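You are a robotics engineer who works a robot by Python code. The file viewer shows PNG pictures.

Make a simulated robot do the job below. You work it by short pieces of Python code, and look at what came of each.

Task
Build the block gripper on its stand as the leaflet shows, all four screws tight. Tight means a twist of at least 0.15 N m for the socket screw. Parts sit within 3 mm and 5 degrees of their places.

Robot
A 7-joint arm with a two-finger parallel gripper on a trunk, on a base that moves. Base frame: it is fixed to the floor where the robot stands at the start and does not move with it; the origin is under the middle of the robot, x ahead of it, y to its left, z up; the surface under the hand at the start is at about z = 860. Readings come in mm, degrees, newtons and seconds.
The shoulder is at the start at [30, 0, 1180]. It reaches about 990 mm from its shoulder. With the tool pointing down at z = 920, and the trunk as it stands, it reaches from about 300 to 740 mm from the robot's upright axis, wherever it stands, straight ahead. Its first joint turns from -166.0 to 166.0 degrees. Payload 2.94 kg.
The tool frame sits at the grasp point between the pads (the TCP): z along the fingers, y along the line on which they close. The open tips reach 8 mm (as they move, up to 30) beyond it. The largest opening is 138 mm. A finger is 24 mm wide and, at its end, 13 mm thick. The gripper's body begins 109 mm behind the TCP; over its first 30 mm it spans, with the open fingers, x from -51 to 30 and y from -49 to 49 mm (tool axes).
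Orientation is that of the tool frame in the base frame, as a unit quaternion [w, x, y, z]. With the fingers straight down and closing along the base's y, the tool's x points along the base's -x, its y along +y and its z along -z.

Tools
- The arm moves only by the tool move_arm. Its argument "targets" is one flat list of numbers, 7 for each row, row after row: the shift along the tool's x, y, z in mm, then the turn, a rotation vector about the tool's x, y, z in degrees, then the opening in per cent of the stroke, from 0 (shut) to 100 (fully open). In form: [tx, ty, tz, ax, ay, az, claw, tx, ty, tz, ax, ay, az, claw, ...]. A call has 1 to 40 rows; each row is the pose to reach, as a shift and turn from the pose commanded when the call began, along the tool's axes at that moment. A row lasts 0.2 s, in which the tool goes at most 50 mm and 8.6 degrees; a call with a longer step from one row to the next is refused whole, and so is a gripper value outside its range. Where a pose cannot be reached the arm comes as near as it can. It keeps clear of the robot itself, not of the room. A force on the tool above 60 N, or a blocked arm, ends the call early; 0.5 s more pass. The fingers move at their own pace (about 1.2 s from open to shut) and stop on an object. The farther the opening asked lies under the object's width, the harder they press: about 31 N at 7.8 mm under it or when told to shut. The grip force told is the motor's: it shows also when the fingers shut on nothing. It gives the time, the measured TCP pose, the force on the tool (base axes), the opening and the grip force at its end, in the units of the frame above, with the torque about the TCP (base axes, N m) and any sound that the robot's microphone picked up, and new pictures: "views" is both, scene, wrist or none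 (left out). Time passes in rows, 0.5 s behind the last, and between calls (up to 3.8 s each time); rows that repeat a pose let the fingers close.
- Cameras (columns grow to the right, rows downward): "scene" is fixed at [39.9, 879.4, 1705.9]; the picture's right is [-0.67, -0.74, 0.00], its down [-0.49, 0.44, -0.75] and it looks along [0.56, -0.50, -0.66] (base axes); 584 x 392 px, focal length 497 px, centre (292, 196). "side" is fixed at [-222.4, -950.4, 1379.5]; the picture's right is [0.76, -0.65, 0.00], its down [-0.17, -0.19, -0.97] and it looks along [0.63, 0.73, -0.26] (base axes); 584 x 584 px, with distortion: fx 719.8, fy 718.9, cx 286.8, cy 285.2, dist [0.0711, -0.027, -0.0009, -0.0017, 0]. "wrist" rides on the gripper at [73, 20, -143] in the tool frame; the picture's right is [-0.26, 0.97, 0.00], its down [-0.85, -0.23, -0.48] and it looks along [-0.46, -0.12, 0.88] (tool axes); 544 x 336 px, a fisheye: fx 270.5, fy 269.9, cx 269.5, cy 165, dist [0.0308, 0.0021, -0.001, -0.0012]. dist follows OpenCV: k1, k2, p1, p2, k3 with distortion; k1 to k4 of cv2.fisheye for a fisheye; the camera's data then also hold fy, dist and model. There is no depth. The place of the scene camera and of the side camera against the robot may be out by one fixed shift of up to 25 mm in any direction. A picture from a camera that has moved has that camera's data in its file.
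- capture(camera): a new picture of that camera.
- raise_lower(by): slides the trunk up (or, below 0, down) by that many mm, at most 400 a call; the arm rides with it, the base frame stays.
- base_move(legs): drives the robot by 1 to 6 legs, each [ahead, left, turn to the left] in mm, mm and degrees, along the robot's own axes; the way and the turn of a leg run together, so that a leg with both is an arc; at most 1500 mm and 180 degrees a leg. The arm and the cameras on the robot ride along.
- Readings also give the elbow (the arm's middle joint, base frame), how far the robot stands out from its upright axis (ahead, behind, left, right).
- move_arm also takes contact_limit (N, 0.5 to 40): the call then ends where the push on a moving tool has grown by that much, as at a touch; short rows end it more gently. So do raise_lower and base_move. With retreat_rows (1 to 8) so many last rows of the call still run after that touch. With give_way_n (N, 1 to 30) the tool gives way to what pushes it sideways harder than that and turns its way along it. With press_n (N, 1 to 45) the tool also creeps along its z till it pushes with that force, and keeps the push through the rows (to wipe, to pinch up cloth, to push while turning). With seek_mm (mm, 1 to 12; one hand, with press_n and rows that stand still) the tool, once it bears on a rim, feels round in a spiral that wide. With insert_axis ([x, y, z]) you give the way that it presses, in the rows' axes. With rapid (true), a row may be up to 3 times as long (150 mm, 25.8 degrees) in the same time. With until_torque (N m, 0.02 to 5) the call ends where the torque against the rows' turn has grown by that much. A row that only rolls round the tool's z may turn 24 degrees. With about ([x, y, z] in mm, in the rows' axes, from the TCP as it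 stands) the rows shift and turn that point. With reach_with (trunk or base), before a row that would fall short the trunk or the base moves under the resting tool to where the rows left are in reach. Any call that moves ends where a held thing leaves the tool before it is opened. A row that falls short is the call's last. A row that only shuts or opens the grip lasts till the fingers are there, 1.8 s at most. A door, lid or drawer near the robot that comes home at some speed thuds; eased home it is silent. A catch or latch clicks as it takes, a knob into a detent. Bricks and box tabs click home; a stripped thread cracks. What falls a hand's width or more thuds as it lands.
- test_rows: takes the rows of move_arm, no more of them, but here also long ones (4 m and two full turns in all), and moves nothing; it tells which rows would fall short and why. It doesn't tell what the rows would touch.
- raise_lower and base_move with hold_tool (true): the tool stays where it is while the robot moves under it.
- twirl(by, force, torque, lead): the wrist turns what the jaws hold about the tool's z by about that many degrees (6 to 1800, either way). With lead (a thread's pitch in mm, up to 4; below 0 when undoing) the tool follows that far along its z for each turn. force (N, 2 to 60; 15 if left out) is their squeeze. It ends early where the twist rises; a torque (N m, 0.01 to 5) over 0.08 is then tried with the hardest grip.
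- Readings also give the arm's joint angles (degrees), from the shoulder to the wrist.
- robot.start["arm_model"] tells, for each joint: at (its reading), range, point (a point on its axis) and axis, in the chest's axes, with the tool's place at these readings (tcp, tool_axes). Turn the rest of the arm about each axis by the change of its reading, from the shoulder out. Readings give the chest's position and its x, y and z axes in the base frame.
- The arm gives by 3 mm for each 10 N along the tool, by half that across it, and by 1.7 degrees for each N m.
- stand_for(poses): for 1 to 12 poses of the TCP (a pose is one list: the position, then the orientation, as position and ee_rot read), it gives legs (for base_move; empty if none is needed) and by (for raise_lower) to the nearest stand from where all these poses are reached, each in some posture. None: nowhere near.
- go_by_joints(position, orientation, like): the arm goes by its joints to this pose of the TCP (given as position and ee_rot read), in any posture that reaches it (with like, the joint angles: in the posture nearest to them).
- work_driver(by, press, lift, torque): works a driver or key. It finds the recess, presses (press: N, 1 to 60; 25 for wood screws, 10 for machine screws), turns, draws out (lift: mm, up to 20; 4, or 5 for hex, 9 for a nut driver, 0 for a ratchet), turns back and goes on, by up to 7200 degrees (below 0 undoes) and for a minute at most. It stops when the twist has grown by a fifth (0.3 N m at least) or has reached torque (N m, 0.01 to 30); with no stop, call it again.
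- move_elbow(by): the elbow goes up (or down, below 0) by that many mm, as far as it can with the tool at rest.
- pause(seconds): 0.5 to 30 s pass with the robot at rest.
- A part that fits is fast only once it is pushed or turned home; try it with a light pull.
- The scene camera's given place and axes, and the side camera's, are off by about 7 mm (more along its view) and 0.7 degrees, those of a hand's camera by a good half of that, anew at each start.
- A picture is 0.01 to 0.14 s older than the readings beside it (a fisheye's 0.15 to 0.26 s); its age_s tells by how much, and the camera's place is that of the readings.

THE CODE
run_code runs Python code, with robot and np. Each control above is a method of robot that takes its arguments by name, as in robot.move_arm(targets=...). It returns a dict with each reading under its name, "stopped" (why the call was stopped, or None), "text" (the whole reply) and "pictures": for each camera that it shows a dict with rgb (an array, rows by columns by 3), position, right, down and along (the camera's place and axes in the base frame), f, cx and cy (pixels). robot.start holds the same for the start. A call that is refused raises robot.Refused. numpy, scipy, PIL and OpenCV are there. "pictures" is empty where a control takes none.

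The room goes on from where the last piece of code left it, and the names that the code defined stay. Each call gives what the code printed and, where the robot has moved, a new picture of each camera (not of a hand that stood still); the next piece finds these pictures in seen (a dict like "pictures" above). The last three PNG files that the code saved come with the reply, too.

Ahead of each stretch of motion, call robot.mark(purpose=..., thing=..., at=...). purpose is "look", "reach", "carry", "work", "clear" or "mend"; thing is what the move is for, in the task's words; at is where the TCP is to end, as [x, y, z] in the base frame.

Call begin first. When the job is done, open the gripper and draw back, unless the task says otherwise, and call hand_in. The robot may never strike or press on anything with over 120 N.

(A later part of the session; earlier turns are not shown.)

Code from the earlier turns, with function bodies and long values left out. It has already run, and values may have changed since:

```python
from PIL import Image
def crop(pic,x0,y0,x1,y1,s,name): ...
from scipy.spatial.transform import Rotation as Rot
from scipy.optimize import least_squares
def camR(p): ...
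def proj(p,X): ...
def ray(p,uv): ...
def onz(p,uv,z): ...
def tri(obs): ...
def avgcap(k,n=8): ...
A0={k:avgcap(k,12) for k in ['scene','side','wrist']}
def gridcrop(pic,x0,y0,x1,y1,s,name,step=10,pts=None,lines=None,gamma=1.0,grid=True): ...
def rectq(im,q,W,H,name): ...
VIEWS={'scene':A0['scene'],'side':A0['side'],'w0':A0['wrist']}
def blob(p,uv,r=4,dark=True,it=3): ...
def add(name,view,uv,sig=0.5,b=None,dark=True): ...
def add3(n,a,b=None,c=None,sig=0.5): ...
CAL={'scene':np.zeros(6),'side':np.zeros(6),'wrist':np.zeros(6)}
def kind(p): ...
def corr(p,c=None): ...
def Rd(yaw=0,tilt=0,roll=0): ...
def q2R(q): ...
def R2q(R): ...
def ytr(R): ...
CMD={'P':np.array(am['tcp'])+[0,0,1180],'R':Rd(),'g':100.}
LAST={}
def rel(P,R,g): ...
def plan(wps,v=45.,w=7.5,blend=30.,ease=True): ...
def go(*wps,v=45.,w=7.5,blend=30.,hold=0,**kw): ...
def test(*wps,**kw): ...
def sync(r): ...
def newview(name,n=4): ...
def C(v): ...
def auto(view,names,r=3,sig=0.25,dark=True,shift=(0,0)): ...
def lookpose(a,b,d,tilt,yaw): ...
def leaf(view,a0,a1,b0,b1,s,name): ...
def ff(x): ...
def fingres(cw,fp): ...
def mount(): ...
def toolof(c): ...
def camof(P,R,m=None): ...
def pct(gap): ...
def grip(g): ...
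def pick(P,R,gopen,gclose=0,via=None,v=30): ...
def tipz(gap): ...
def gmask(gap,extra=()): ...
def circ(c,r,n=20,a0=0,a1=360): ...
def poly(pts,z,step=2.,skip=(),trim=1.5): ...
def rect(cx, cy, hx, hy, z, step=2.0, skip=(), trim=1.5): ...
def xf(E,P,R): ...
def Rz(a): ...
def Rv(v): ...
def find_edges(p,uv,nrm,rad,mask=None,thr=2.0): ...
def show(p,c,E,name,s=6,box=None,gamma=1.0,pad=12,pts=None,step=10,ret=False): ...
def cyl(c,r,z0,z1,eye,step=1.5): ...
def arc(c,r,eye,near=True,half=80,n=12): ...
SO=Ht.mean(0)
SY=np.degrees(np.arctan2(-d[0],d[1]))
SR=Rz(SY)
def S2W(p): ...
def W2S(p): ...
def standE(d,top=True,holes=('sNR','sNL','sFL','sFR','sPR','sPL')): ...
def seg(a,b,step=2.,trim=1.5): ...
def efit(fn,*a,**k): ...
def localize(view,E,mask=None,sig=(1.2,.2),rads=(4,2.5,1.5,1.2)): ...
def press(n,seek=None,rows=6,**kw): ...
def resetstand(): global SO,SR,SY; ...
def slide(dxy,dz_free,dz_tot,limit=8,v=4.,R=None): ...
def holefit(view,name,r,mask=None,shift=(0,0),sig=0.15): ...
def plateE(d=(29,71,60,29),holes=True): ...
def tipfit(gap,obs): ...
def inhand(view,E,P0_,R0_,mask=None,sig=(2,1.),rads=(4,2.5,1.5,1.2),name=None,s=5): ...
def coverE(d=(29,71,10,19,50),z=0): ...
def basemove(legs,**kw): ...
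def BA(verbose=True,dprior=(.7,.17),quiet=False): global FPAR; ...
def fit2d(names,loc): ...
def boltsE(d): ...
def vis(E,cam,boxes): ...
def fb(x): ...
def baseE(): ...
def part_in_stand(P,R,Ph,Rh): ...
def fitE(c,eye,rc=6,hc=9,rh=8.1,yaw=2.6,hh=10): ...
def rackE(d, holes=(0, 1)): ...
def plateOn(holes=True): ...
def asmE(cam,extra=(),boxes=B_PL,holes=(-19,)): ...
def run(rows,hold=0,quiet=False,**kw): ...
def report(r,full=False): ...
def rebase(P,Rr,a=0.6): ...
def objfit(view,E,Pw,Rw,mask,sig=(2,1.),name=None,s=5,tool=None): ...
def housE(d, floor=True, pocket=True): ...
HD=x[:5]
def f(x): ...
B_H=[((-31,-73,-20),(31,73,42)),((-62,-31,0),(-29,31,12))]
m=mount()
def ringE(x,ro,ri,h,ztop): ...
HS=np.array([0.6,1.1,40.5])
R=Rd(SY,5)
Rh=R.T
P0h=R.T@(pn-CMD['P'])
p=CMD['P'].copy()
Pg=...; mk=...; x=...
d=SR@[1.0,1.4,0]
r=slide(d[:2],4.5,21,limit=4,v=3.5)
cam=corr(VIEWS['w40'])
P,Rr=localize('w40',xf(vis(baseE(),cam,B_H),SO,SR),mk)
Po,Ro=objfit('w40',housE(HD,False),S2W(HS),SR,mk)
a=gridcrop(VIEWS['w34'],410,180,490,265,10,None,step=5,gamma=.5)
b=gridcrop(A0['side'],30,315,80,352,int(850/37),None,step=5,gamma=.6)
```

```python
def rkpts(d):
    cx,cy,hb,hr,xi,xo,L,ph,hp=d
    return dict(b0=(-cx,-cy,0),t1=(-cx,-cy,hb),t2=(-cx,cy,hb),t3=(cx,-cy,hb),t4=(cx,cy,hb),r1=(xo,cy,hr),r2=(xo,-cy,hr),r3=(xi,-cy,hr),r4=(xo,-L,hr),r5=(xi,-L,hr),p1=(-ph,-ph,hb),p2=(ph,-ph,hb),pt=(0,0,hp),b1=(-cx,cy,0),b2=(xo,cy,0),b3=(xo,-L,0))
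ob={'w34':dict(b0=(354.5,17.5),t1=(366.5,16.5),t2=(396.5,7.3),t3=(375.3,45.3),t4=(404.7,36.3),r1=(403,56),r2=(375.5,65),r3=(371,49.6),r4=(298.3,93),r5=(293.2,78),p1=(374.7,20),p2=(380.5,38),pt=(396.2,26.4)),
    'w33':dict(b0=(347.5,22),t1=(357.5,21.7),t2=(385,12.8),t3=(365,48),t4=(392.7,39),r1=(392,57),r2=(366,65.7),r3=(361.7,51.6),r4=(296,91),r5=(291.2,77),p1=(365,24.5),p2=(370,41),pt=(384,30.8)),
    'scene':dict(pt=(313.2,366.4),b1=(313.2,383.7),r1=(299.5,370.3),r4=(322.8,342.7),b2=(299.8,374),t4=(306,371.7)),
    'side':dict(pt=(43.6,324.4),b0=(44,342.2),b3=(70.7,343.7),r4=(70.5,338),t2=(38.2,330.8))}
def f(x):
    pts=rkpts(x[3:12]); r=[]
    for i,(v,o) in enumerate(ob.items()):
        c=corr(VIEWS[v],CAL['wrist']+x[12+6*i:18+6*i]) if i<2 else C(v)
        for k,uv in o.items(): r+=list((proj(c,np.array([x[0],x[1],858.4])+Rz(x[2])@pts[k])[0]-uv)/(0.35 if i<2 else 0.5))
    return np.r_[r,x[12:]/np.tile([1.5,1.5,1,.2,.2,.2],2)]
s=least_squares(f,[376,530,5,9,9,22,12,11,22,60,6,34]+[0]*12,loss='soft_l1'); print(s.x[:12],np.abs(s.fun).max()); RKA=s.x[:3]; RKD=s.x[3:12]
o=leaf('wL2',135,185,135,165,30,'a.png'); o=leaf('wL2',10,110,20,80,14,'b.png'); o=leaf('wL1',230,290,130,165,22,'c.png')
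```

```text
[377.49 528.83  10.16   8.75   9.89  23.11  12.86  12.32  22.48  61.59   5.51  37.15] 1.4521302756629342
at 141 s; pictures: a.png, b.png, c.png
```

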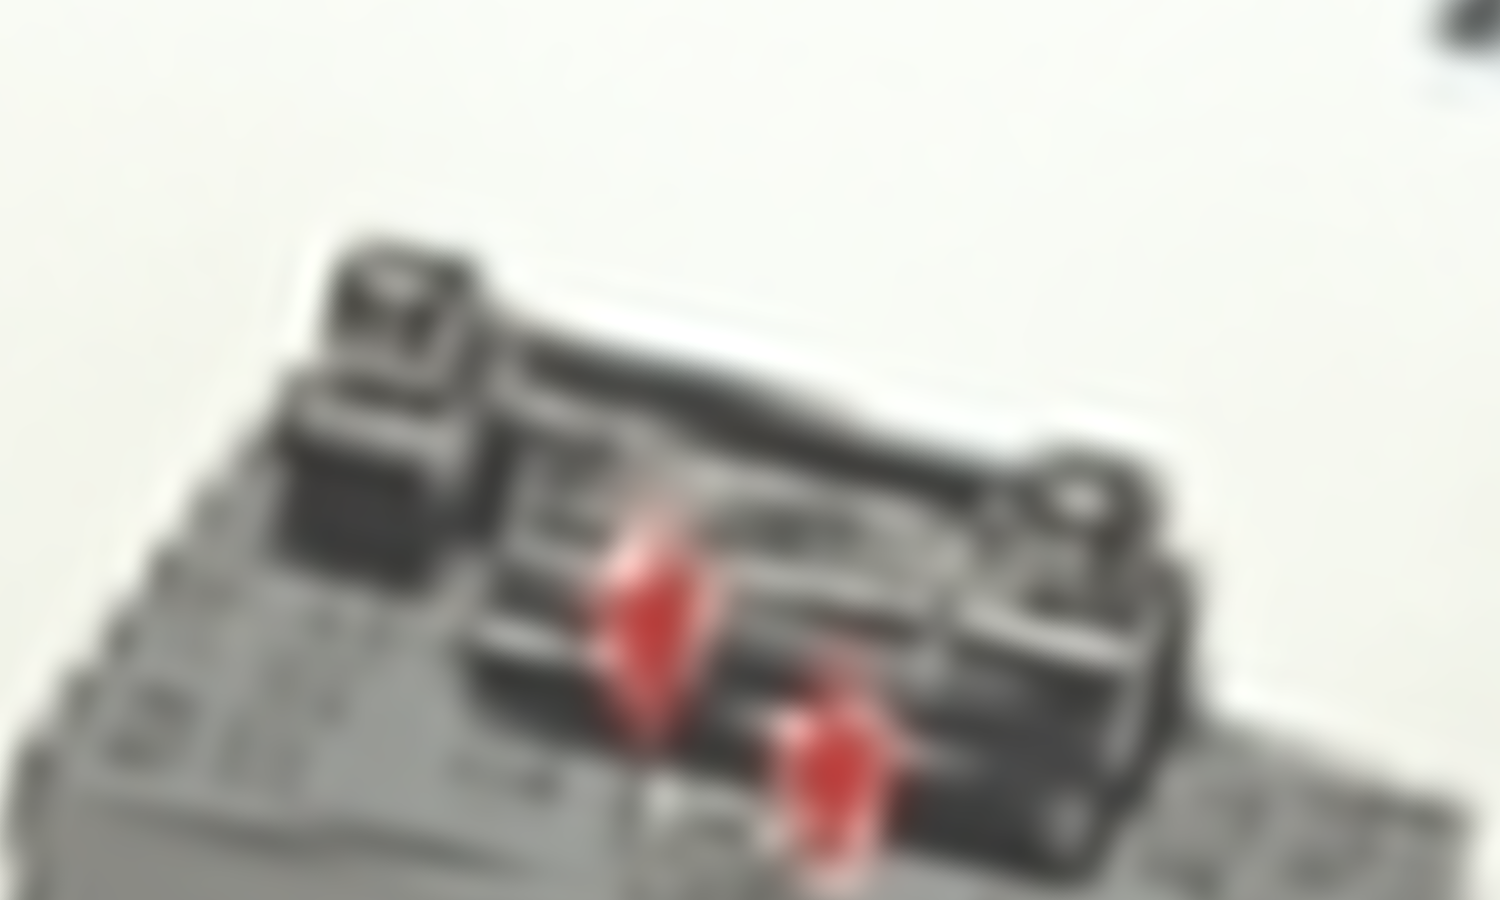

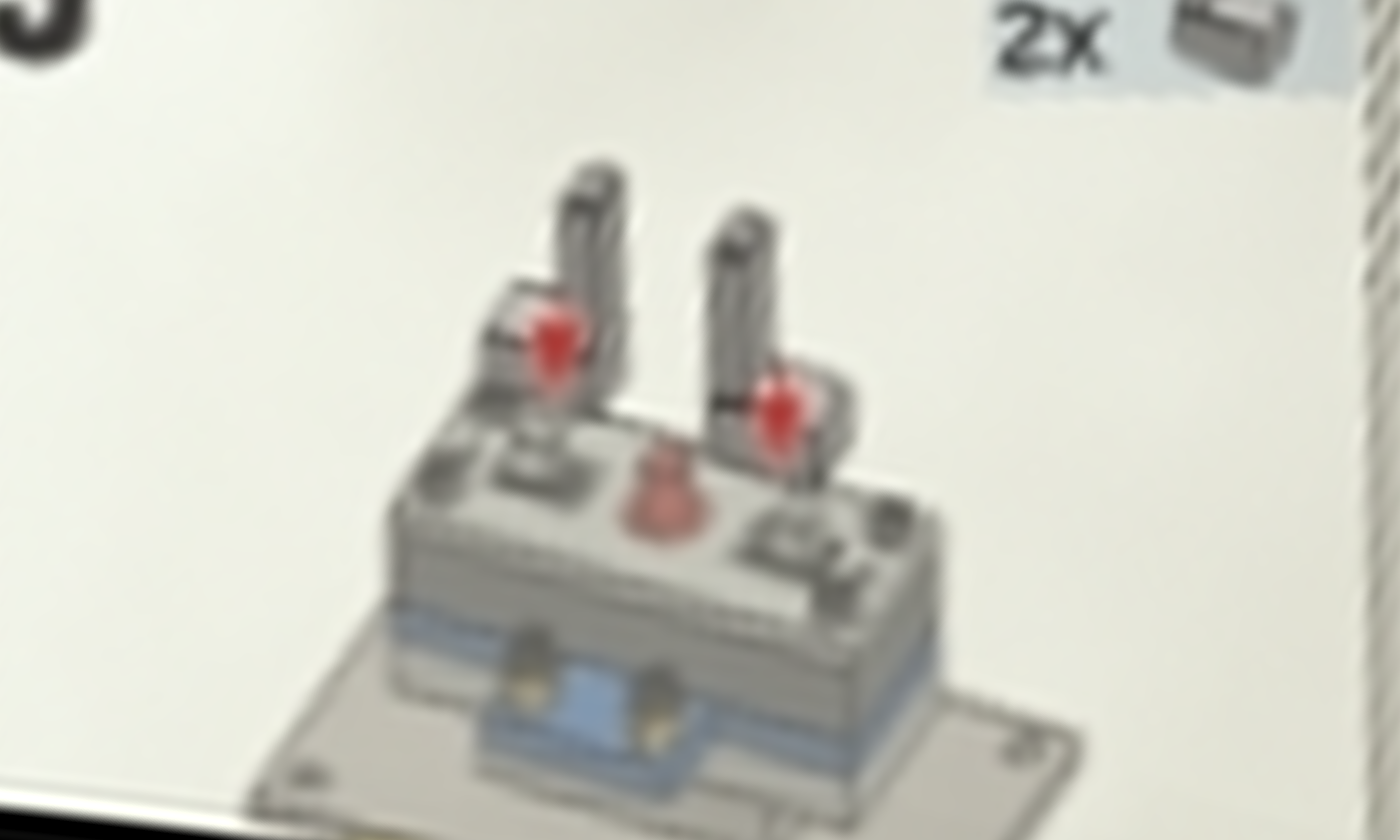

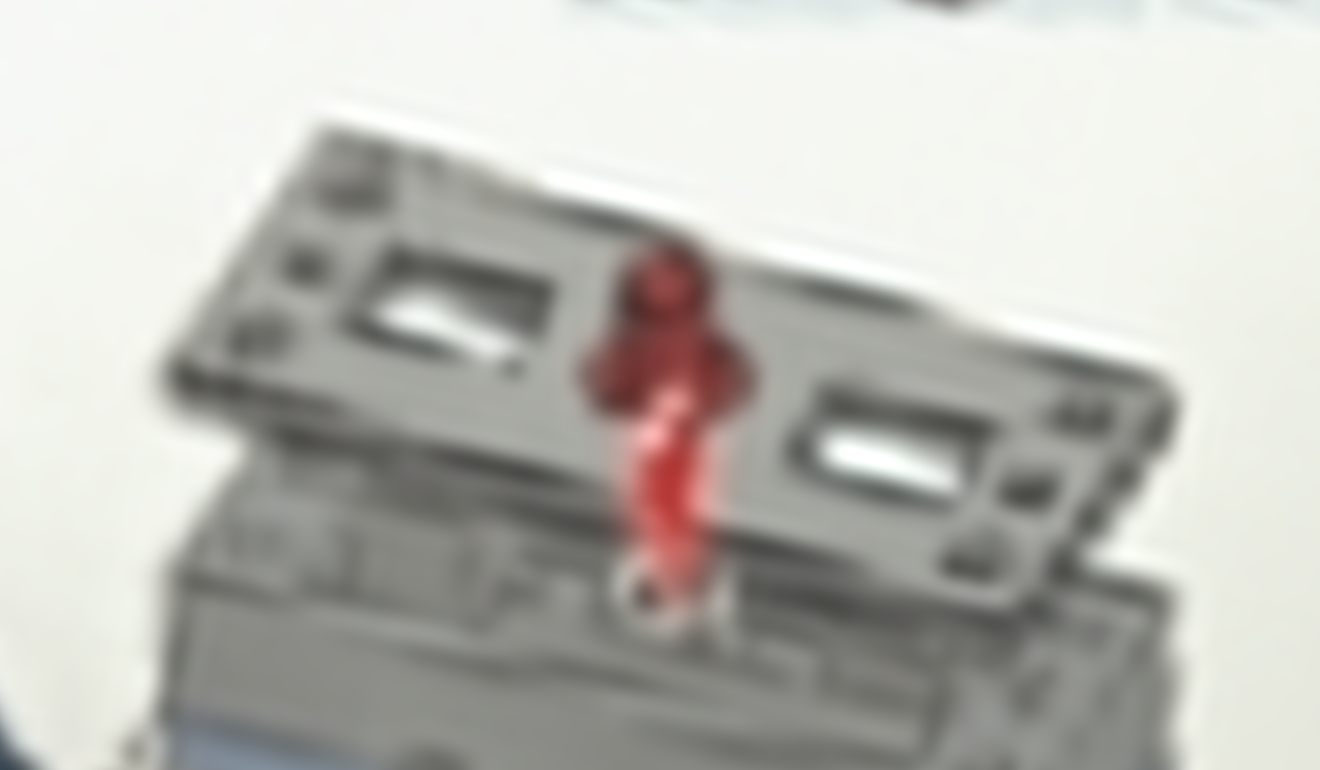

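```python
HS=np.array([0.57,1.14,40.6]); CMD['P']=(CMD['P']+2*P)/3
robot.mark(purpose='clear',thing='pinion',at=list(P+[0,0,40]))
run([grip(pct(29))]*2,quiet=True)
a=RKA; R=Rd(a[2]+90)
robot.mark(purpose='reach',thing='first rack',at=[a[0],a[1],913])
go((CMD['P']+[0,0,35],None,pct(29)),([440,400,1015],Rd(60),pct(24)),([a[0],a[1],975],R,pct(22)),([a[0],a[1],940],R,pct(22)),([a[0],a[1],916],R,pct(22)),hold=2)
newview('w41',5)
def rackpartE(d=None,post=True):
    cx,cy,hb,hr,xi,xo,L,ph,hp=RKD if d is None else d
    return np.vstack([seg([xo,-L,hr],[xo,cy,hr],2),seg([xi,-L,hr],[xi,-cy-2,hr],2),seg([xi,-L,hr],[xo,-L,hr],1.5),seg([-cx,-cy,hb],[cx,-cy,hb],1.5),seg([-cx,-cy,0],[cx,-cy,0],1.5),seg([-cx,-cy,0],[-cx,-cy,hb],2)]+([rect(0,0,ph-.3,ph-.3,hp-.5,1.2,trim=1)] if post else []))
ER=rackpartE()
Ph,Rh=inhand('w41',ER,R.T@(np.array([a[0],a[1],858.4])-CMD['P']),R.T@Rz(a[2]),gmask(22),sig=[2,2,.7,.2,.2,1.5]); print(Ph,np.degrees(Rot.from_matrix(Rh@Rz(90).T@np.diag([-1,1,-1.])).as_rotvec()),Rh)
show(VIEWS['w41'],m,xf(ER,Ph,Rh),'a.png',9,gamma=.55,step=10)
```

```text
t 145.6 stop None P [376.6 530.1 919.7] ytr [100.14   0.07  -0.09] P-cmd [-0.89  1.27  3.7 ] F [0.4, 0.3, 0.0] T [-0.03, -0.01, 0.0] gap 22.1 gf 0.0 q [-42.4, 27.7, 22.3, 127.9, -22.1, 27.9, -18.7] {'mean force': [-0.28, 0.0, -0.4]}
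efit n=117 med|e|=0.17 x [ 3.13 -0.27  0.09  2.14 -0.04 -0.54] sd [0.27 0.33 0.69 0.62 0.22 0.34]
[ 3.13 -0.27 57.69] [ -0.06  -3.35 179.43] [[-0.01 -1.    0.  ]
 [-1.    0.01  0.04]
 [-0.04 -0.   -1.  ]]
at 146 s; pictures: scene, wrist, side, a.png
```

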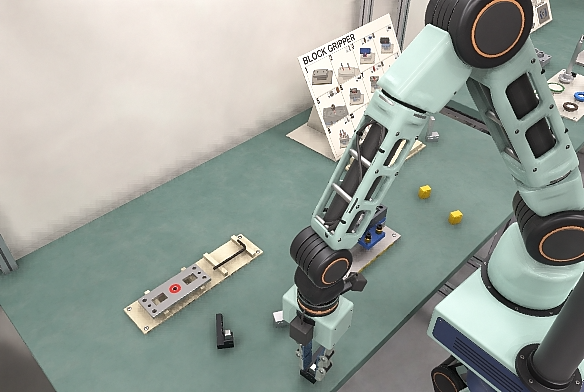

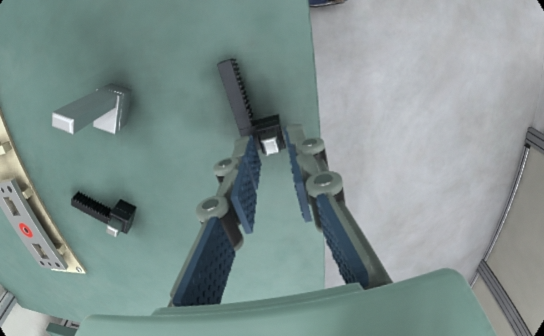

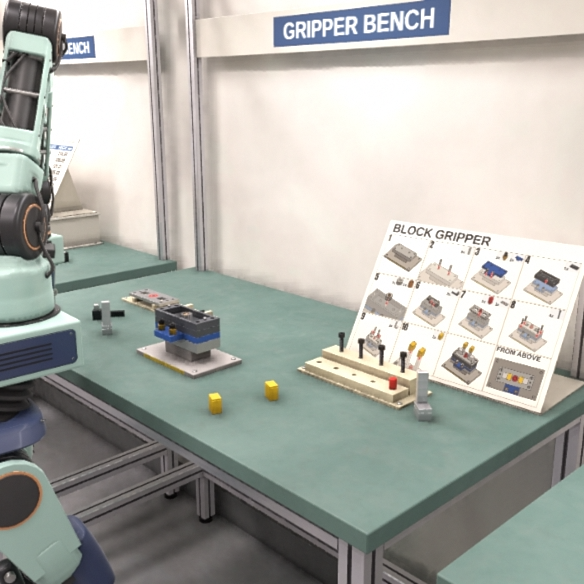

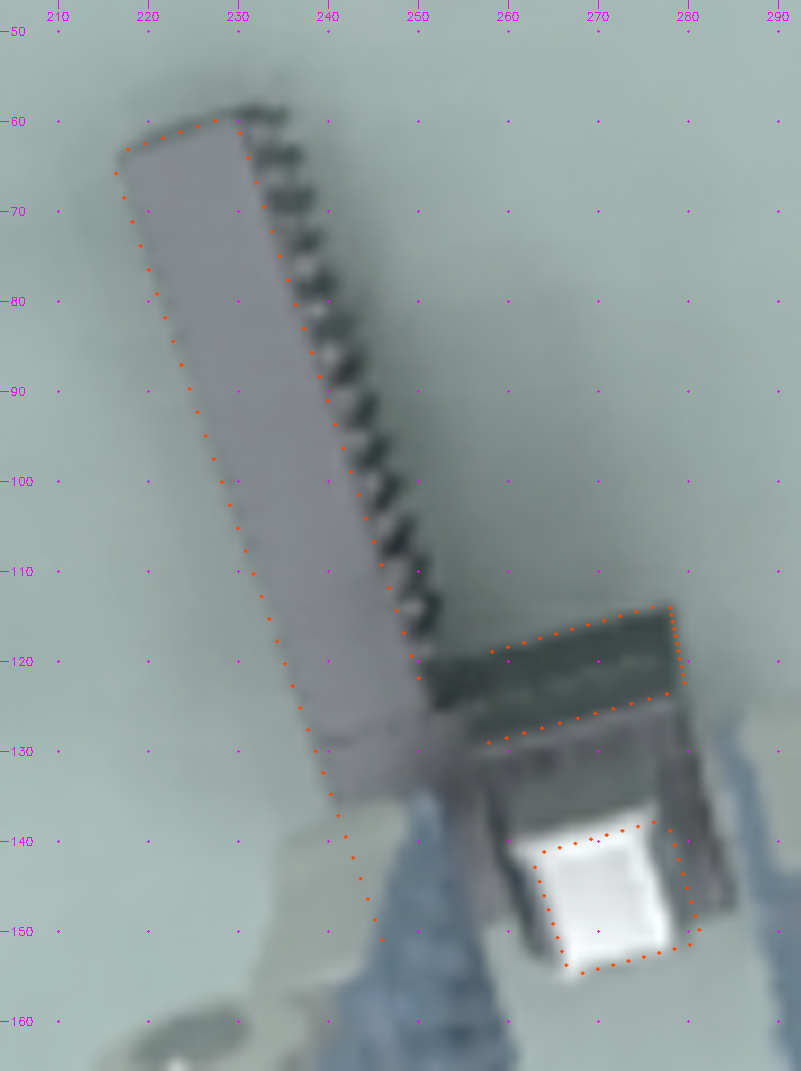

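```python
def _efit(fn,x0,sig,rads=(3,2,1.5,1.2),x00=None,thr=2.0,esig=0.6):
    x=np.array(x0,float); x00=x.copy() if x00 is None else np.array(x00,float); sig=np.array(sig,float)
    for rad in rads:
        T=[]; fs=max(.6,rad/2.5)
        for p,c,E,m in fn(x):
            uv=proj(c,E[:,:3]); t=proj(c,E[:,:3]+.1*E[:,3:])-uv; t/=np.linalg.norm(t,axis=1)[:,None]; n=np.stack([-t[:,1],t[:,0]],1)
            d,ok,st=find_edges(p,uv,n,rad,m,thr); T.append((uv+d[:,None]*n,n,ok,np.clip(st/15,.3,1)))
        def raw(x): return np.concatenate([(((proj(c,E[:,:3])-q)*n).sum(1)*w)[ok]/esig for (p,c,E,m),(q,n,ok,w) in zip(fn(x),T)])
        def res(x):
            e=raw(x); return np.concatenate([np.sign(e)*fs*np.sqrt(np.log1p((e/fs)**2)),(x-x00)/sig])
        s=least_squares(res,x,x_scale=sig); x=s.x
    e=raw(x)*esig; sd=np.sqrt(np.diag(np.linalg.pinv(s.jac.T@s.jac)))
    print('efit n=%d med|e|=%.2f'%(len(e),np.median(np.abs(e))),'x',x,'sd',sd); return x
ob['w41']=dict(r4=(216.3,63.8),r5=(229.7,58.3),b0=(278.4,113.6),t1=(280,124.6),t2=(285.4,148),pt=(270,145.8),r3=(250.7,126),r2=(238.8,129.3))
wl=['w34','w33','w41']
def f(x):
    pts=rkpts(x[3:12]); r=[]
    for v,o in ob.items():
        c=corr(VIEWS[v],CAL['wrist']+x[12+6*wl.index(v):18+6*wl.index(v)]) if v in wl else C(v)
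        for k,uv in o.items(): r+=list((proj(c,np.array([x[0],x[1],858.4])+Rz(x[2])@pts[k])[0]-uv)/(0.35 if v in wl else 0.5))
    return np.r_[r,x[12:]/np.tile([1.2,1.2,1,.2,.2,.2],3)]
s=least_squares(f,np.r_[RKA,RKD,np.zeros(18)]); print(s.x[:12],np.abs(s.fun).max()); RKA=s.x[:3]; RKD=s.x[3:12]
P,Rr=toolof(corr(VIEWS['w41'],CAL['wrist']+s.x[24:30])); print(P,ytr(Rr))
ER=rackpartE(); a=RKA
Ph,Rh=inhand('w41',ER,Rr.T@(np.array([a[0],a[1],858.4])-P),R.T@Rz(a[2]),gmask(22),sig=[2,2,.7,.2,.2,1.5],rads=(2,1.5,1.2)); print(Ph,Rh)
show(VIEWS['w41'],m,xf(ER,Ph,Rh),'a.png',9,gamma=.55,step=10)
```

```text
[377.58 528.83  10.1    8.79   9.86  23.37  12.94  12.47  22.54  61.77   5.54  36.81] 2.8614444938580164
[376.97 531.48 917.33] [100.11   0.09   0.03]
efit n=113 med|e|=0.25 x [ 0.26  0.35 -0.51  0.09 -0.07 -0.72] sd [0.24 0.17 0.58 0.19 0.18 0.25]
[ 3.06  0.17 58.41] [[-0.01 -1.    0.  ]
 [-1.    0.01  0.  ]
 [-0.   -0.   -1.  ]]
at 146 s; pictures: a.png
```

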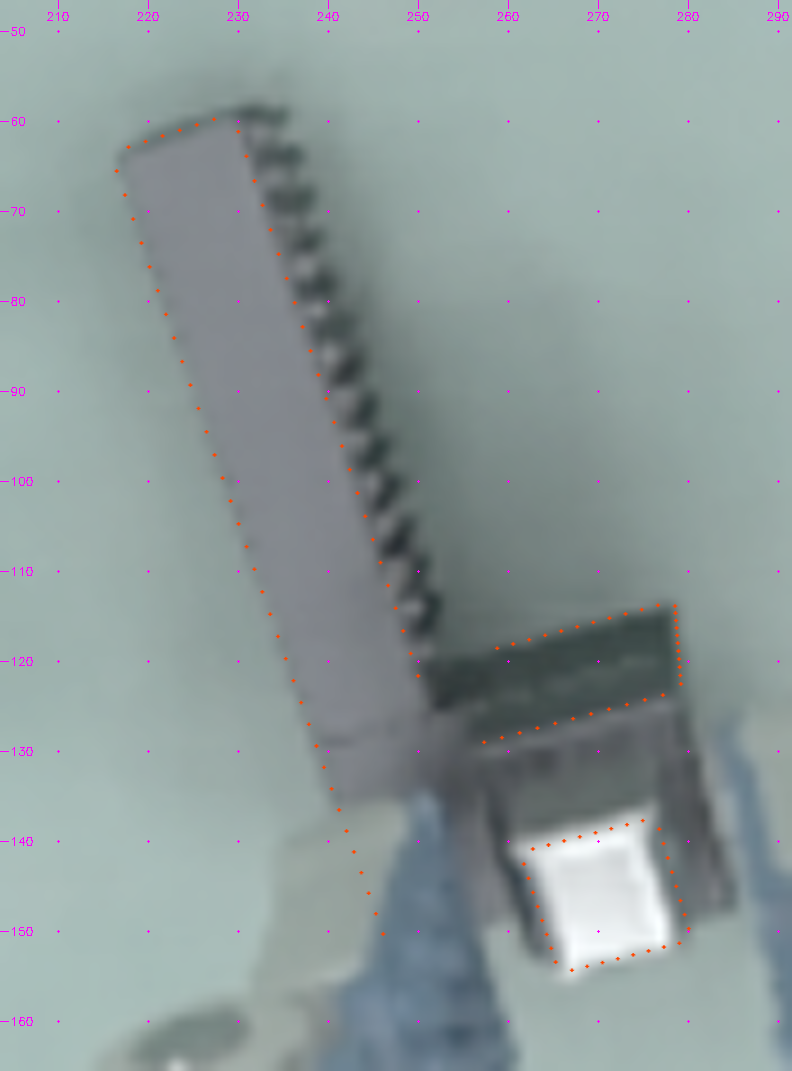

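```python
CMD['P']=(CMD['P']+2*P)/3
p=CMD['P']+R@np.array([2.3,-0.2,3.4])
r=run([(p,R,pct(22))]*3+[(p,R,pct(15))]+[(p,R,pct(6))]*3)
newview('w42',3); m11=gmask(11)
Ph,Rh=inhand('w42',ER,np.array([0.3,0,55.3]),R.T@Rz(a[2]),m11,sig=[2,1,.7,.2,.2,1.5],rads=(3,2,1.5,1.2)); print(Ph,Rh)
if 10<r['finger_gap']<12.5:
    g=CMD['g']; R=Rd(SY+90); Tp=S2W([HS[0]-0.2,HS[1]+39.6,49])-R@Ph
    robot.mark(purpose='carry',thing='first rack into the housing',at=[Tp[0],Tp[1],995])
    go((CMD['P']+[0,0,80],None,g),([440,400,1035],R,g),([Tp[0],Tp[1],1035],R,g),(Tp,R,g),v=35,hold=3)
    newview('w43',4)
    cam=corr(VIEWS['w43']); Eb=xf(vis(baseE(),cam,B_H),SO,SR); P,Rr=localize('w43',Eb,m11)
    mk=gmask(11,[[[x_,y_,z_] for x_ in(-11,63) for y_ in(-23,-9) for z_ in(42,56)],[[x_,y_,z_] for x_ in(-11,11) for y_ in(-23,9) for z_ in(30,56)]])
    Po,Ro=objfit('w43',housE(HD,False),S2W(HS),SR,mk); part_in_stand(P,Rr,Po,Ro)
    Ph,Rh=inhand('w43',ER,Ph,Rh,m11,sig=[.5,.5,.3,.3,.3,1],rads=(1.5,1.2))
    print('rack in housing',Ro.T@(Ph-Po),np.degrees(Rot.from_matrix(Ro.T@Rh).as_rotvec()))
    show(VIEWS['w43'],m,np.vstack([xf(ER,Ph,Rh),xf(housE(HD,False),Po,Ro)]),'a.png',6,gamma=.55)
```

```text
t 147.9 stop None P [378.2 528.9 915.3] ytr [100.14   0.16  -0.01] P-cmd [0.46 0.53 1.82] F [0.1, -0.5, -0.6] T [0.01, 0.01, -0.01] gap 10.9 gf 15.9 q [-42.2, 28.1, 22.1, 128.1, -22.3, 27.4, -18.8] {'mean force': [0.02, 0.12, -0.01]}
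efit n=77 med|e|=0.23 x [-0.56  0.09 -0.43  0.01 -0.02 -0.27] sd [0.25 0.24 0.62 0.2  0.19 0.32]
[-0.26  0.09 54.87] [[-0. -1.  0.]
 [-1.  0.  0.]
 [-0. -0. -1.]]
t 151.4 stop None P [ 549.8  272.4 1017.4] ytr [92.75  0.16 -0.  ] P-cmd [-0.43 -0.71 -0.12] F [0.2, 0.1, -1.1] T [0.04, 0.01, -0.01] gap 10.9 gf 16.1 q [-0.8, 10.9, 12.0, 127.8, -3.3, 41.6, -78.3] {'mean force': [0.27, 0.37, -2.03]}
efit n=93 med|e|=0.08 x [-0.74 -1.1  -0.7  -0.1   0.04  0.08] sd [0.52 0.56 0.57 0.18 0.18 0.09]
w43 tool [ 550.43  271.59 1016.19] ytr [92.67 -0.08  0.13] in stand [  0.59  38.95 102.54] est-cmd [ 0.2  -1.52 -1.33]
efit n=157 med|e|=0.12 x [ 0.15  0.04 -1.25  0.28  0.27  0.11] sd [0.1  0.07 0.8  0.93 0.78 0.11]
part in stand [ 0.53  0.99 41.85] rot [-0.27 -0.28 -0.11]
efit n=61 med|e|=0.15 x [-0.16  0.03  0.06  0.01 -0.   -0.04] sd [0.18 0.21 0.28 0.3  0.28 0.29]
rack in housing [-0.23 38.27  5.94] [0.21 0.4  0.4 ]
at 151 s; pictures: scene, wrist, side, a.png
```

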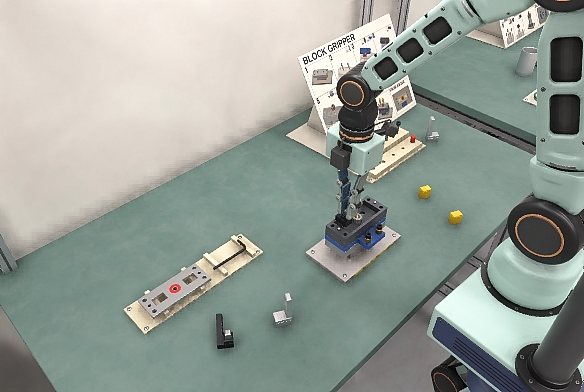

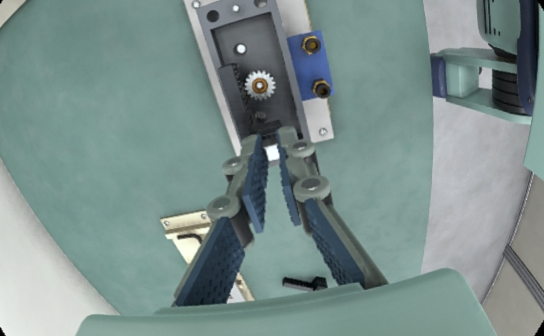

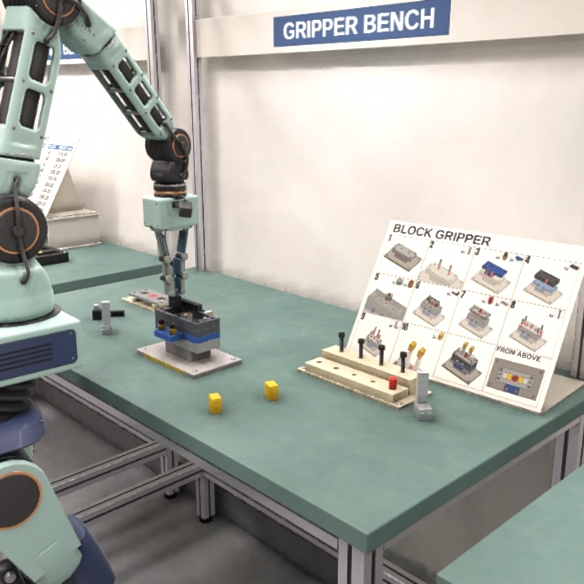

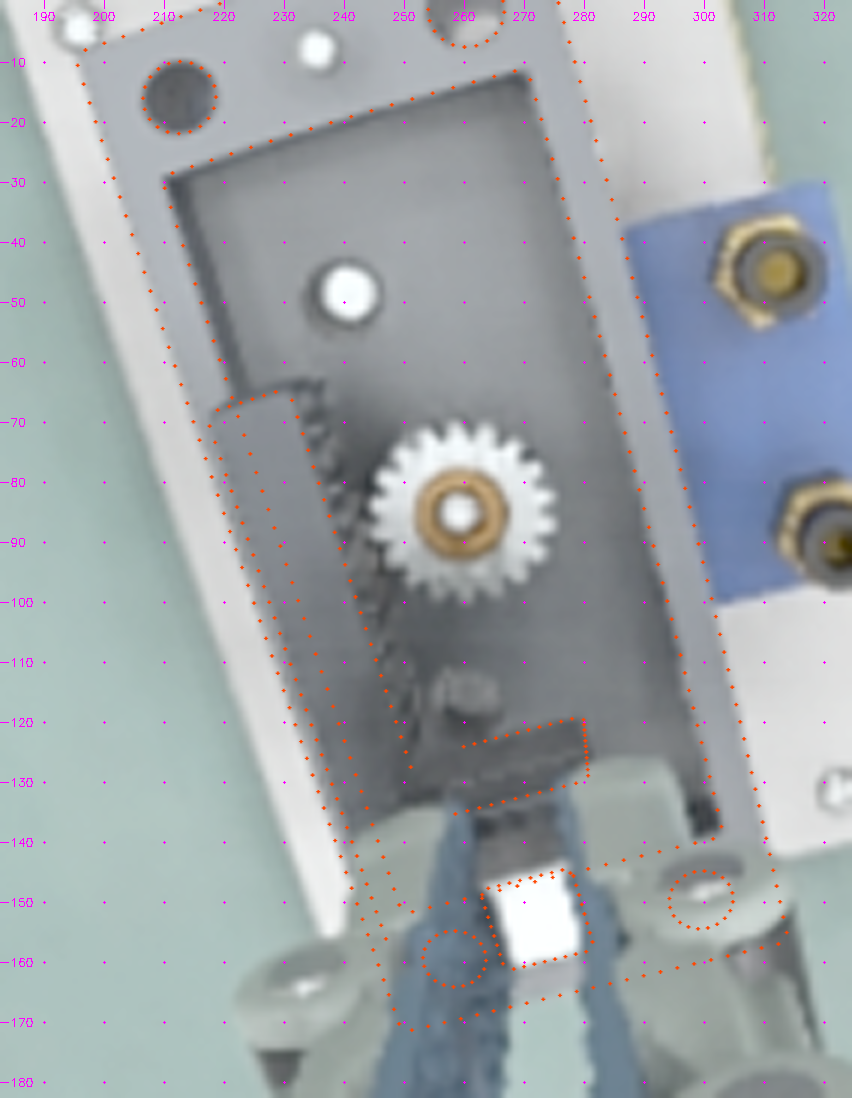

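```python
d=SR@[-0.2,1.1,0]
r=slide(d[:2],6,25,limit=6,v=3.5,R=Rz(-0.3)@CMD['R'])
newview('w44',3)
cam=corr(VIEWS['w44']); Eb=xf(vis(baseE(),cam,B_H),SO,SR); P,Rr=localize('w44',Eb,m11)
Po,Ro=objfit('w44',housE(HD,False),S2W(HS),SR,mk,sig=[1.5,1.5,.6,.2,.2,.5]); part_in_stand(P,Rr,Po,Ro)
Ph,Rh=inhand('w44',ER,Ph,Rh,m11,sig=[.5,.5,.3,.3,.3,1],rads=(1.5,1.2))
print('rack in housing',Ro.T@(Ph-Po),np.degrees(Rot.from_matrix(Ro.T@Rh).as_rotvec()))
show(VIEWS['w44'],m,np.vstack([xf(ER,Ph,Rh),xf(housE(HD,False),Po,Ro)]),'a.png',5,gamma=.55)
```

```text
t 153.7 stop stopped in row 8: the force on the tool changed by as much as was asked; the commanded pose now lies on the row's line, as far along as the tool got P [550.1 273.2 997.8] ytr [92.59  0.16 -0.  ] P-cmd [ 0.12 -1.    0.  ] F [0.2, 1.0, 0.8] T [0.01, -0.04, 0.03] gap 10.9 gf 16.0 q [-1.2, 13.4, 11.8, 128.7, -4.3, 38.2, -77.2] {}
efit n=87 med|e|=0.09 x [-0.03 -1.37 -0.38 -0.1  -0.01  0.05] sd [0.47 0.54 0.56 0.18 0.18 0.1 ]
w44 tool [550.02 272.35 996.32] ytr [92.61  0.02  0.1 ] in stand [ 0.21 39.73 82.67] est-cmd [ 0.04 -1.85 -1.48]
efit n=166 med|e|=0.13 x [ 0.28  0.06 -0.7   0.03  0.06  0.03] sd [0.09 0.06 0.29 0.2  0.19 0.09]
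part in stand [ 0.51  0.86 41.3 ] rot [-0.06 -0.03 -0.03]
efit n=75 med|e|=0.20 x [-0.04  0.26  0.2  -0.01 -0.07  0.  ] sd [0.17 0.19 0.28 0.3  0.27 0.27]
rack in housing [ -0.8   39.36 -13.72] [0.17 0.12 0.25]
at 154 s; pictures: scene, wrist, side, a.png
```

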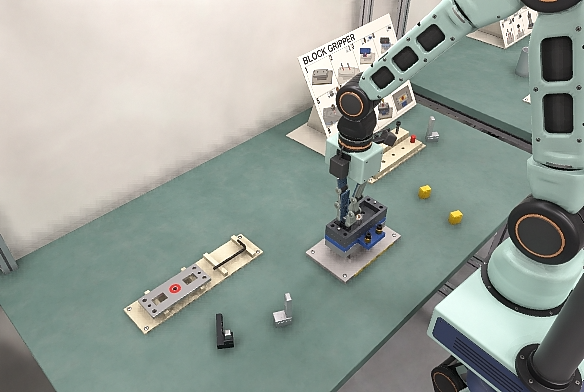

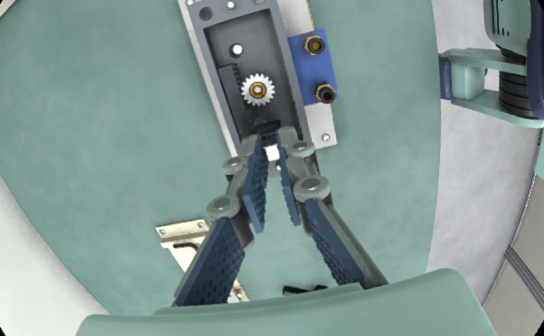

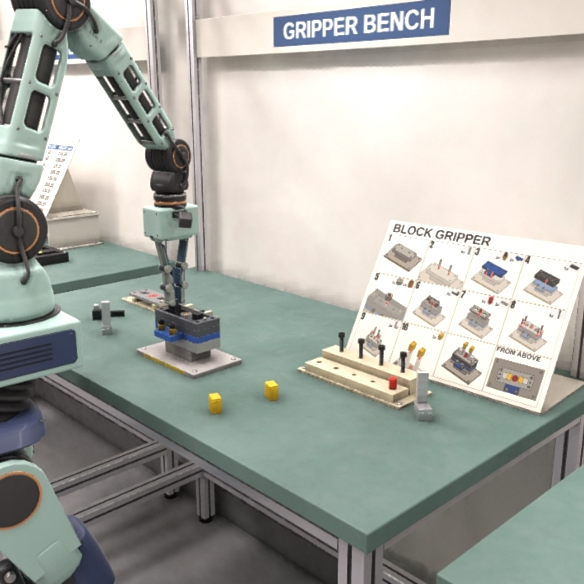

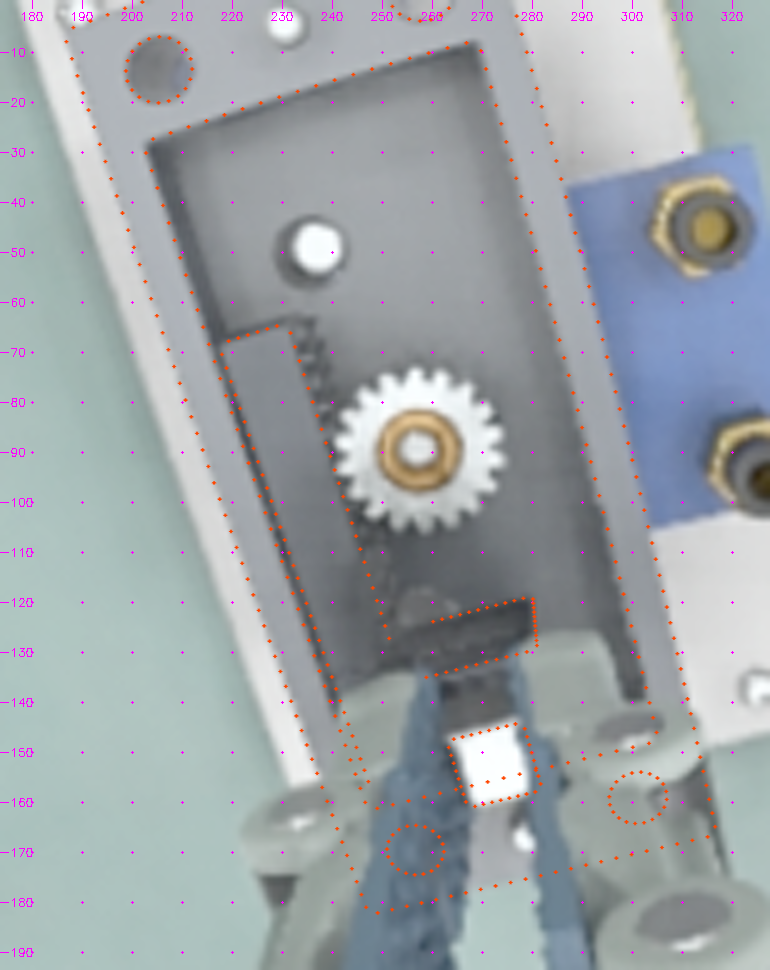

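```python
obB={'w34':dict(b1=(452,189),b0=(440.7,205.3),t2=(465,203),r4=(433.8,258.4)),'scene':dict(pt=(227.3,332.2),r4=(215.5,313.8),r1=(216.8,345),b1=(233.3,346.5))}
def f(x):
    pts=rkpts(RKD); r=[]
    for v,o in obB.items():
        c=corr(VIEWS[v],CAL['wrist']+s.x[12:18]) if v=='w34' else C(v)
        for k,uv in o.items(): r+=list(proj(c,np.array([x[0],x[1],858.4])+Rz(x[2])@pts[k])[0]-uv)
    return r
sb=least_squares(f,[536,600,48],loss='soft_l1'); print(sb.x,sb.fun.round(1)); RKB=sb.x
CMD['P']=(CMD['P']+2*P)/3
p=CMD['P']+SR@[0.45,0.1,0.3]; R=CMD['R']
robot.mark(purpose='clear',thing='first rack',at=list(P+[0,0,40]))
run([(p,R,g)]*2+[(p,R,pct(20))]*2,quiet=True)
a=RKB; R=Rd(a[2]+90)
robot.mark(purpose='reach',thing='second rack',at=[a[0],a[1],913])
go((CMD['P']+[0,0,28],None,pct(20)),([a[0]+5,a[1]-30,1000],R,pct(22)),([a[0],a[1],965],R,pct(22)),([a[0],a[1],935],R,pct(22)),([a[0],a[1],917],R,pct(22)),hold=2)
newview('w45',4); P,Rr=toolof(corr(VIEWS['w45'])); P=(P+np.array(LAST['r']['position'])-[0,0,1]+CMD['P'])/3
Ph,Rh=inhand('w45',ER,R.T@(np.array([a[0],a[1],858.4])-P),R.T@Rz(a[2]),gmask(22),sig=[2,2,.7,.2,.2,2],rads=(4,3,2,1.5,1.2)); print(Ph,Rh)
show(VIEWS['w45'],m,xf(ER,Ph,Rh),'a.png',8,gamma=.55,step=10)
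```

```text
[536.33 601.27  56.29] [-0.  -0.4 -0.8 -0.2  0.2  0.4  0.1 -0.6 -0.2 -0.5 -0.1 -0.3 -0.5 -0.2  0.1  0.2]
t 157.7 stop None P [535.4 600.7 916.9] ytr [146.28  -0.08  -0.14] P-cmd [-0.93 -0.57 -0.1 ] F [-0.5, 0.0, 0.0] T [0.0, 0.0, 0.03] gap 20.5 gf 0.1 q [-32.9, 43.9, 24.1, 97.1, -24.1, 44.1, -78.5] {'mean force': [0.11, 0.05, -0.56]}
efit n=108 med|e|=0.22 x [-1.05 -0.1  -0.02  0.13 -0.   -0.81] sd [0.19 0.2  0.47 0.19 0.18 0.27]
[-0.86 -0.42 58.78] [[-0.01 -1.    0.  ]
 [-1.    0.01  0.  ]
 [-0.    0.   -1.  ]]
at 158 s; pictures: scene, wrist, side, a.png
```

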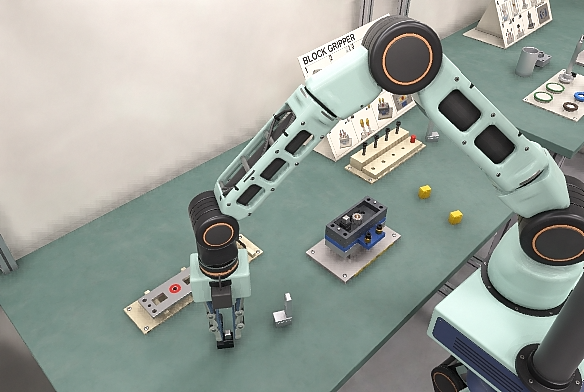

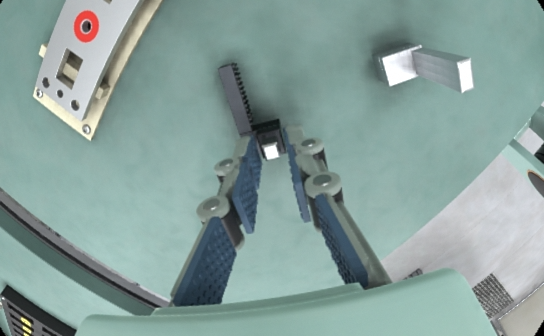

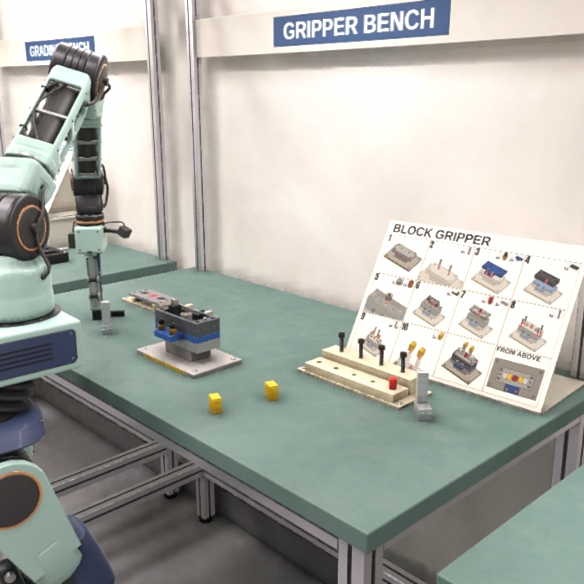

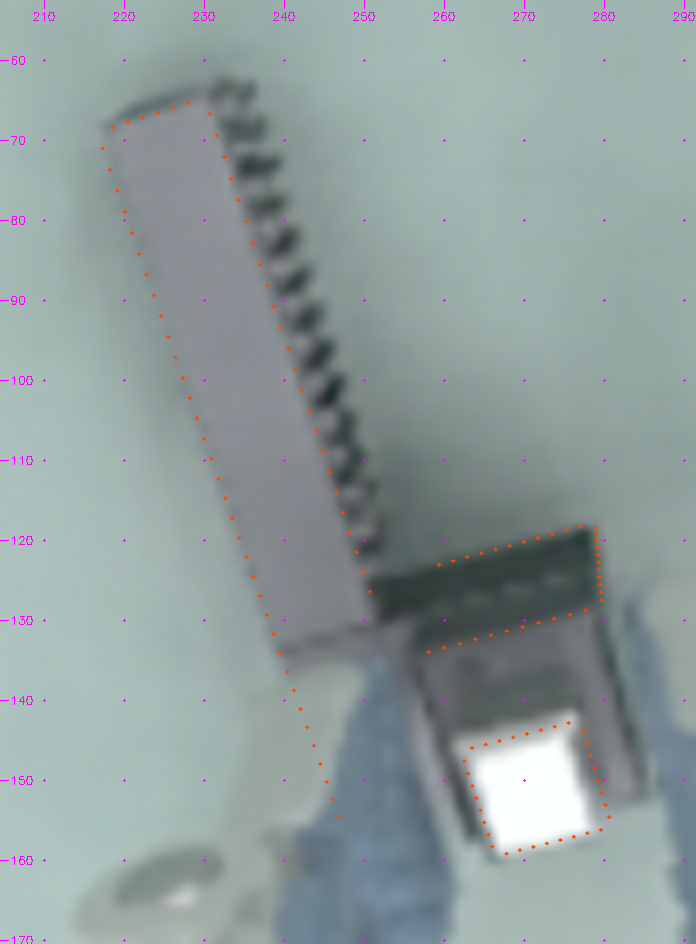

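```python
def rowsflat(part):
    out=[]; prev=np.zeros(3)
    for x in part:
        v=np.array(rel(*x)); a=v[3:6]; n=np.linalg.norm(a)
        if n>1e-6:
            alt=a*(n-360)/n
            if np.linalg.norm(alt-prev)<np.linalg.norm(a-prev): a=alt
        v[3:6]=a; prev=a; out+=[float(t) for t in v]
    return out
def run(rows,hold=0,quiet=False,**kw):
    rows=list(rows)+[rows[-1]]*hold
    while rows:
        part,rows=rows[:40],rows[40:]; start=(CMD['P'].copy(),CMD['R'].copy(),CMD['g'])
        r=robot.move_arm(targets=rowsflat(part),**kw)
        if r['stopped'] is None and not any(k in kw for k in('press_n','give_way_n')):
            CMD['P'],CMD['R'],CMD['g']=part[-1]
        else:
            Pm=np.array(r['position']); st=r['stopped'] or ''
            if "row's line" in st and not kw.get('retreat_rows'):
                k=int(st.split('row ')[1].split(':')[0]); a=([start]+part)[k-1]; b=part[k-1]; d=b[0]-a[0]; L=np.linalg.norm(d)
                CMD['P']=a[0]+(d/L)*((Pm-a[0])@d/L) if L>1e-6 else Pm; CMD['R']=b[1]; CMD['g']=b[2]
            else: CMD['g']=part[-1][2]; CMD['P']=Pm; CMD['R']=q2R(r['ee_rot'])
            report(r); return r
    if not quiet: report(r)
    return r
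p=CMD['P']+R@np.array([-0.6,-0.5,3.6]); R=Rz(0.5)@R
r=run([(p,R,pct(22))]*3+[(p,R,pct(15))]+[(p,R,pct(6))]*3)
newview('w46',3)
Ph,Rh=inhand('w46',ER,np.array([0,0,55.1]),Rd(90).T,m11,sig=[2,1,.7,.2,.2,1.5],rads=(3,2,1.5,1.2)); print(Ph,Rh)
if 10<r['finger_gap']<12.5:
    g=CMD['g']; R=Rd(SY-90); Tp=S2W([HS[0]+0.1,HS[1]-39.6,49])-R@Ph
    robot.mark(purpose='carry',thing='second rack into the housing',at=[Tp[0],Tp[1],995])
    rows=plan([(CMD['P']+[0,0,45],None,g),([548,520,1035],Rd(80),g),([552,370,1050],Rd(-10),g),([Tp[0],Tp[1],1048],R,g),(Tp,R,g)],v=35,w=8.2)
    print(len(rows),robot.test_rows(targets=rowsflat(rows[:40]))['text'])
```

```text
t 159.6 stop None P [535.9 602.  914.4] ytr [146.9   -0.11  -0.03] P-cmd [-0.21 -0.02  1.  ] F [0.4, 0.8, 0.5] T [-0.01, 0.03, -0.03] gap 11.2 gf 18.8 q [-33.1, 44.3, 24.0, 96.9, -24.4, 43.9, -78.7] {'mean force': [-0.04, 0.01, 0.16]}
efit n=79 med|e|=0.20 x [ 0.01  0.04 -0.07  0.01  0.03 -0.14] sd [0.2  0.23 0.56 0.2  0.2  0.29]
[ 0.01  0.04 55.03] [[-0. -1. -0.]
 [-1.  0.  0.]
 [-0.  0. -1.]]
33 every row is in reach
at 160 s; pictures: scene, wrist, side
```

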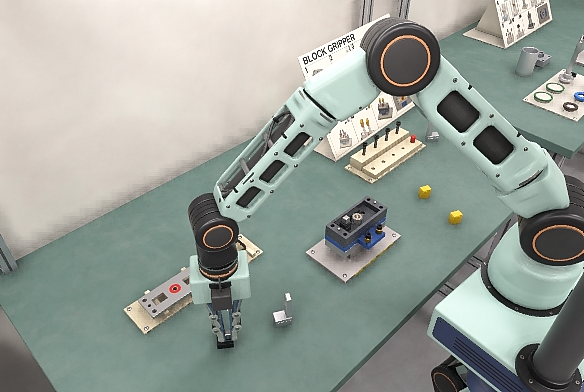

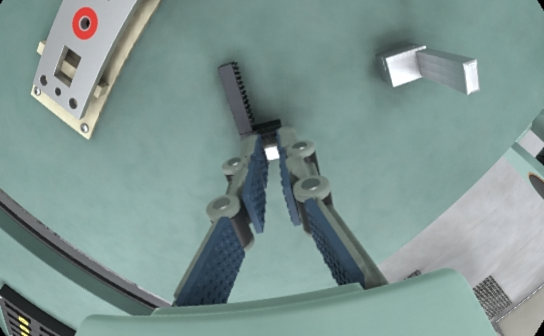

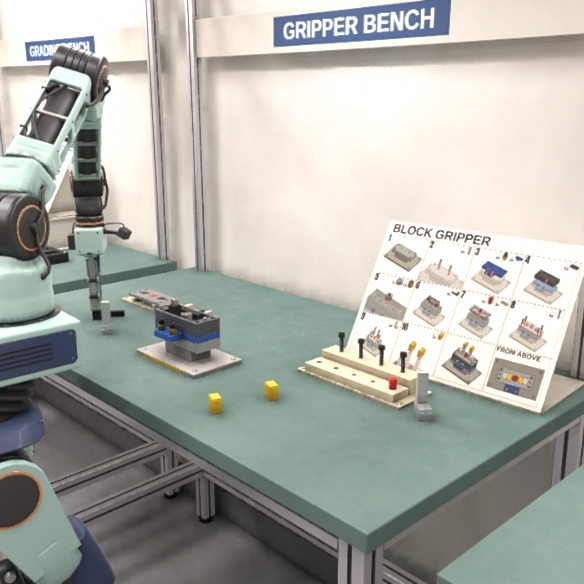

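```python
r=run(rows,hold=3)
newview('w47',4)
cam=corr(VIEWS['w47']); Eb=xf(vis(baseE(),cam,B_H),SO,SR); P,Rr=localize('w47',Eb,m11)
Po,Ro=objfit('w47',housE(HD,False),S2W(HS),SR,mk,sig=[1.5,1.5,.6,.2,.2,.5]); part_in_stand(P,Rr,Po,Ro)
Ph,Rh=inhand('w47',ER,Ph,Rh,m11,sig=[.5,.3,.3,.3,.3,1],rads=(1.5,1.2))
print('rack in housing',Ro.T@(Ph-Po),np.degrees(Rot.from_matrix(Ro.T@Rh@Rz(180)).as_rotvec()))
show(VIEWS['w47'],m,np.vstack([xf(ER,Ph,Rh),xf(housE(HD,False),Po,Ro)]),'a.png',6,gamma=.55)
```

```text
t 166.9 stop None P [ 554.9  195.2 1018.1] ytr [-87.32   0.32  -0.17] P-cmd [0.86 0.95 0.42] F [-0.5, 0.4, -2.0] T [0.01, -0.02, -0.05] gap 11.2 gf 18.3 q [-22.0, 11.2, -24.1, 128.0, 6.5, 42.1, 80.1] {'mean force': [0.06, 0.13, -2.18]}
efit n=86 med|e|=0.12 x [ 0.68 -1.01  0.14 -0.07 -0.05 -0.  ] sd [0.51 0.65 0.57 0.17 0.18 0.09]
w47 tool [ 554.86  195.51 1017.78] ytr [-87.34   0.32  -0.05] in stand [  1.51 -37.26 104.13] est-cmd [0.82 1.26 0.1 ]
efit n=156 med|e|=0.17 x [ 0.44  0.55 -1.    0.02  0.08 -0.07] sd [0.1  0.06 0.41 0.2  0.19 0.1 ]
part in stand [ 1.12  1.59 41.6 ] rot [0.08 0.02 0.07]
efit n=70 med|e|=0.15 x [ 0.1  -0.01 -0.02 -0.03 -0.06 -0.02] sd [0.19 0.18 0.28 0.3  0.27 0.25]
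rack in housing [  0.32 -39.03   7.58] [-0.43  0.    0.1 ]
at 167 s; pictures: scene, wrist, side, a.png
```

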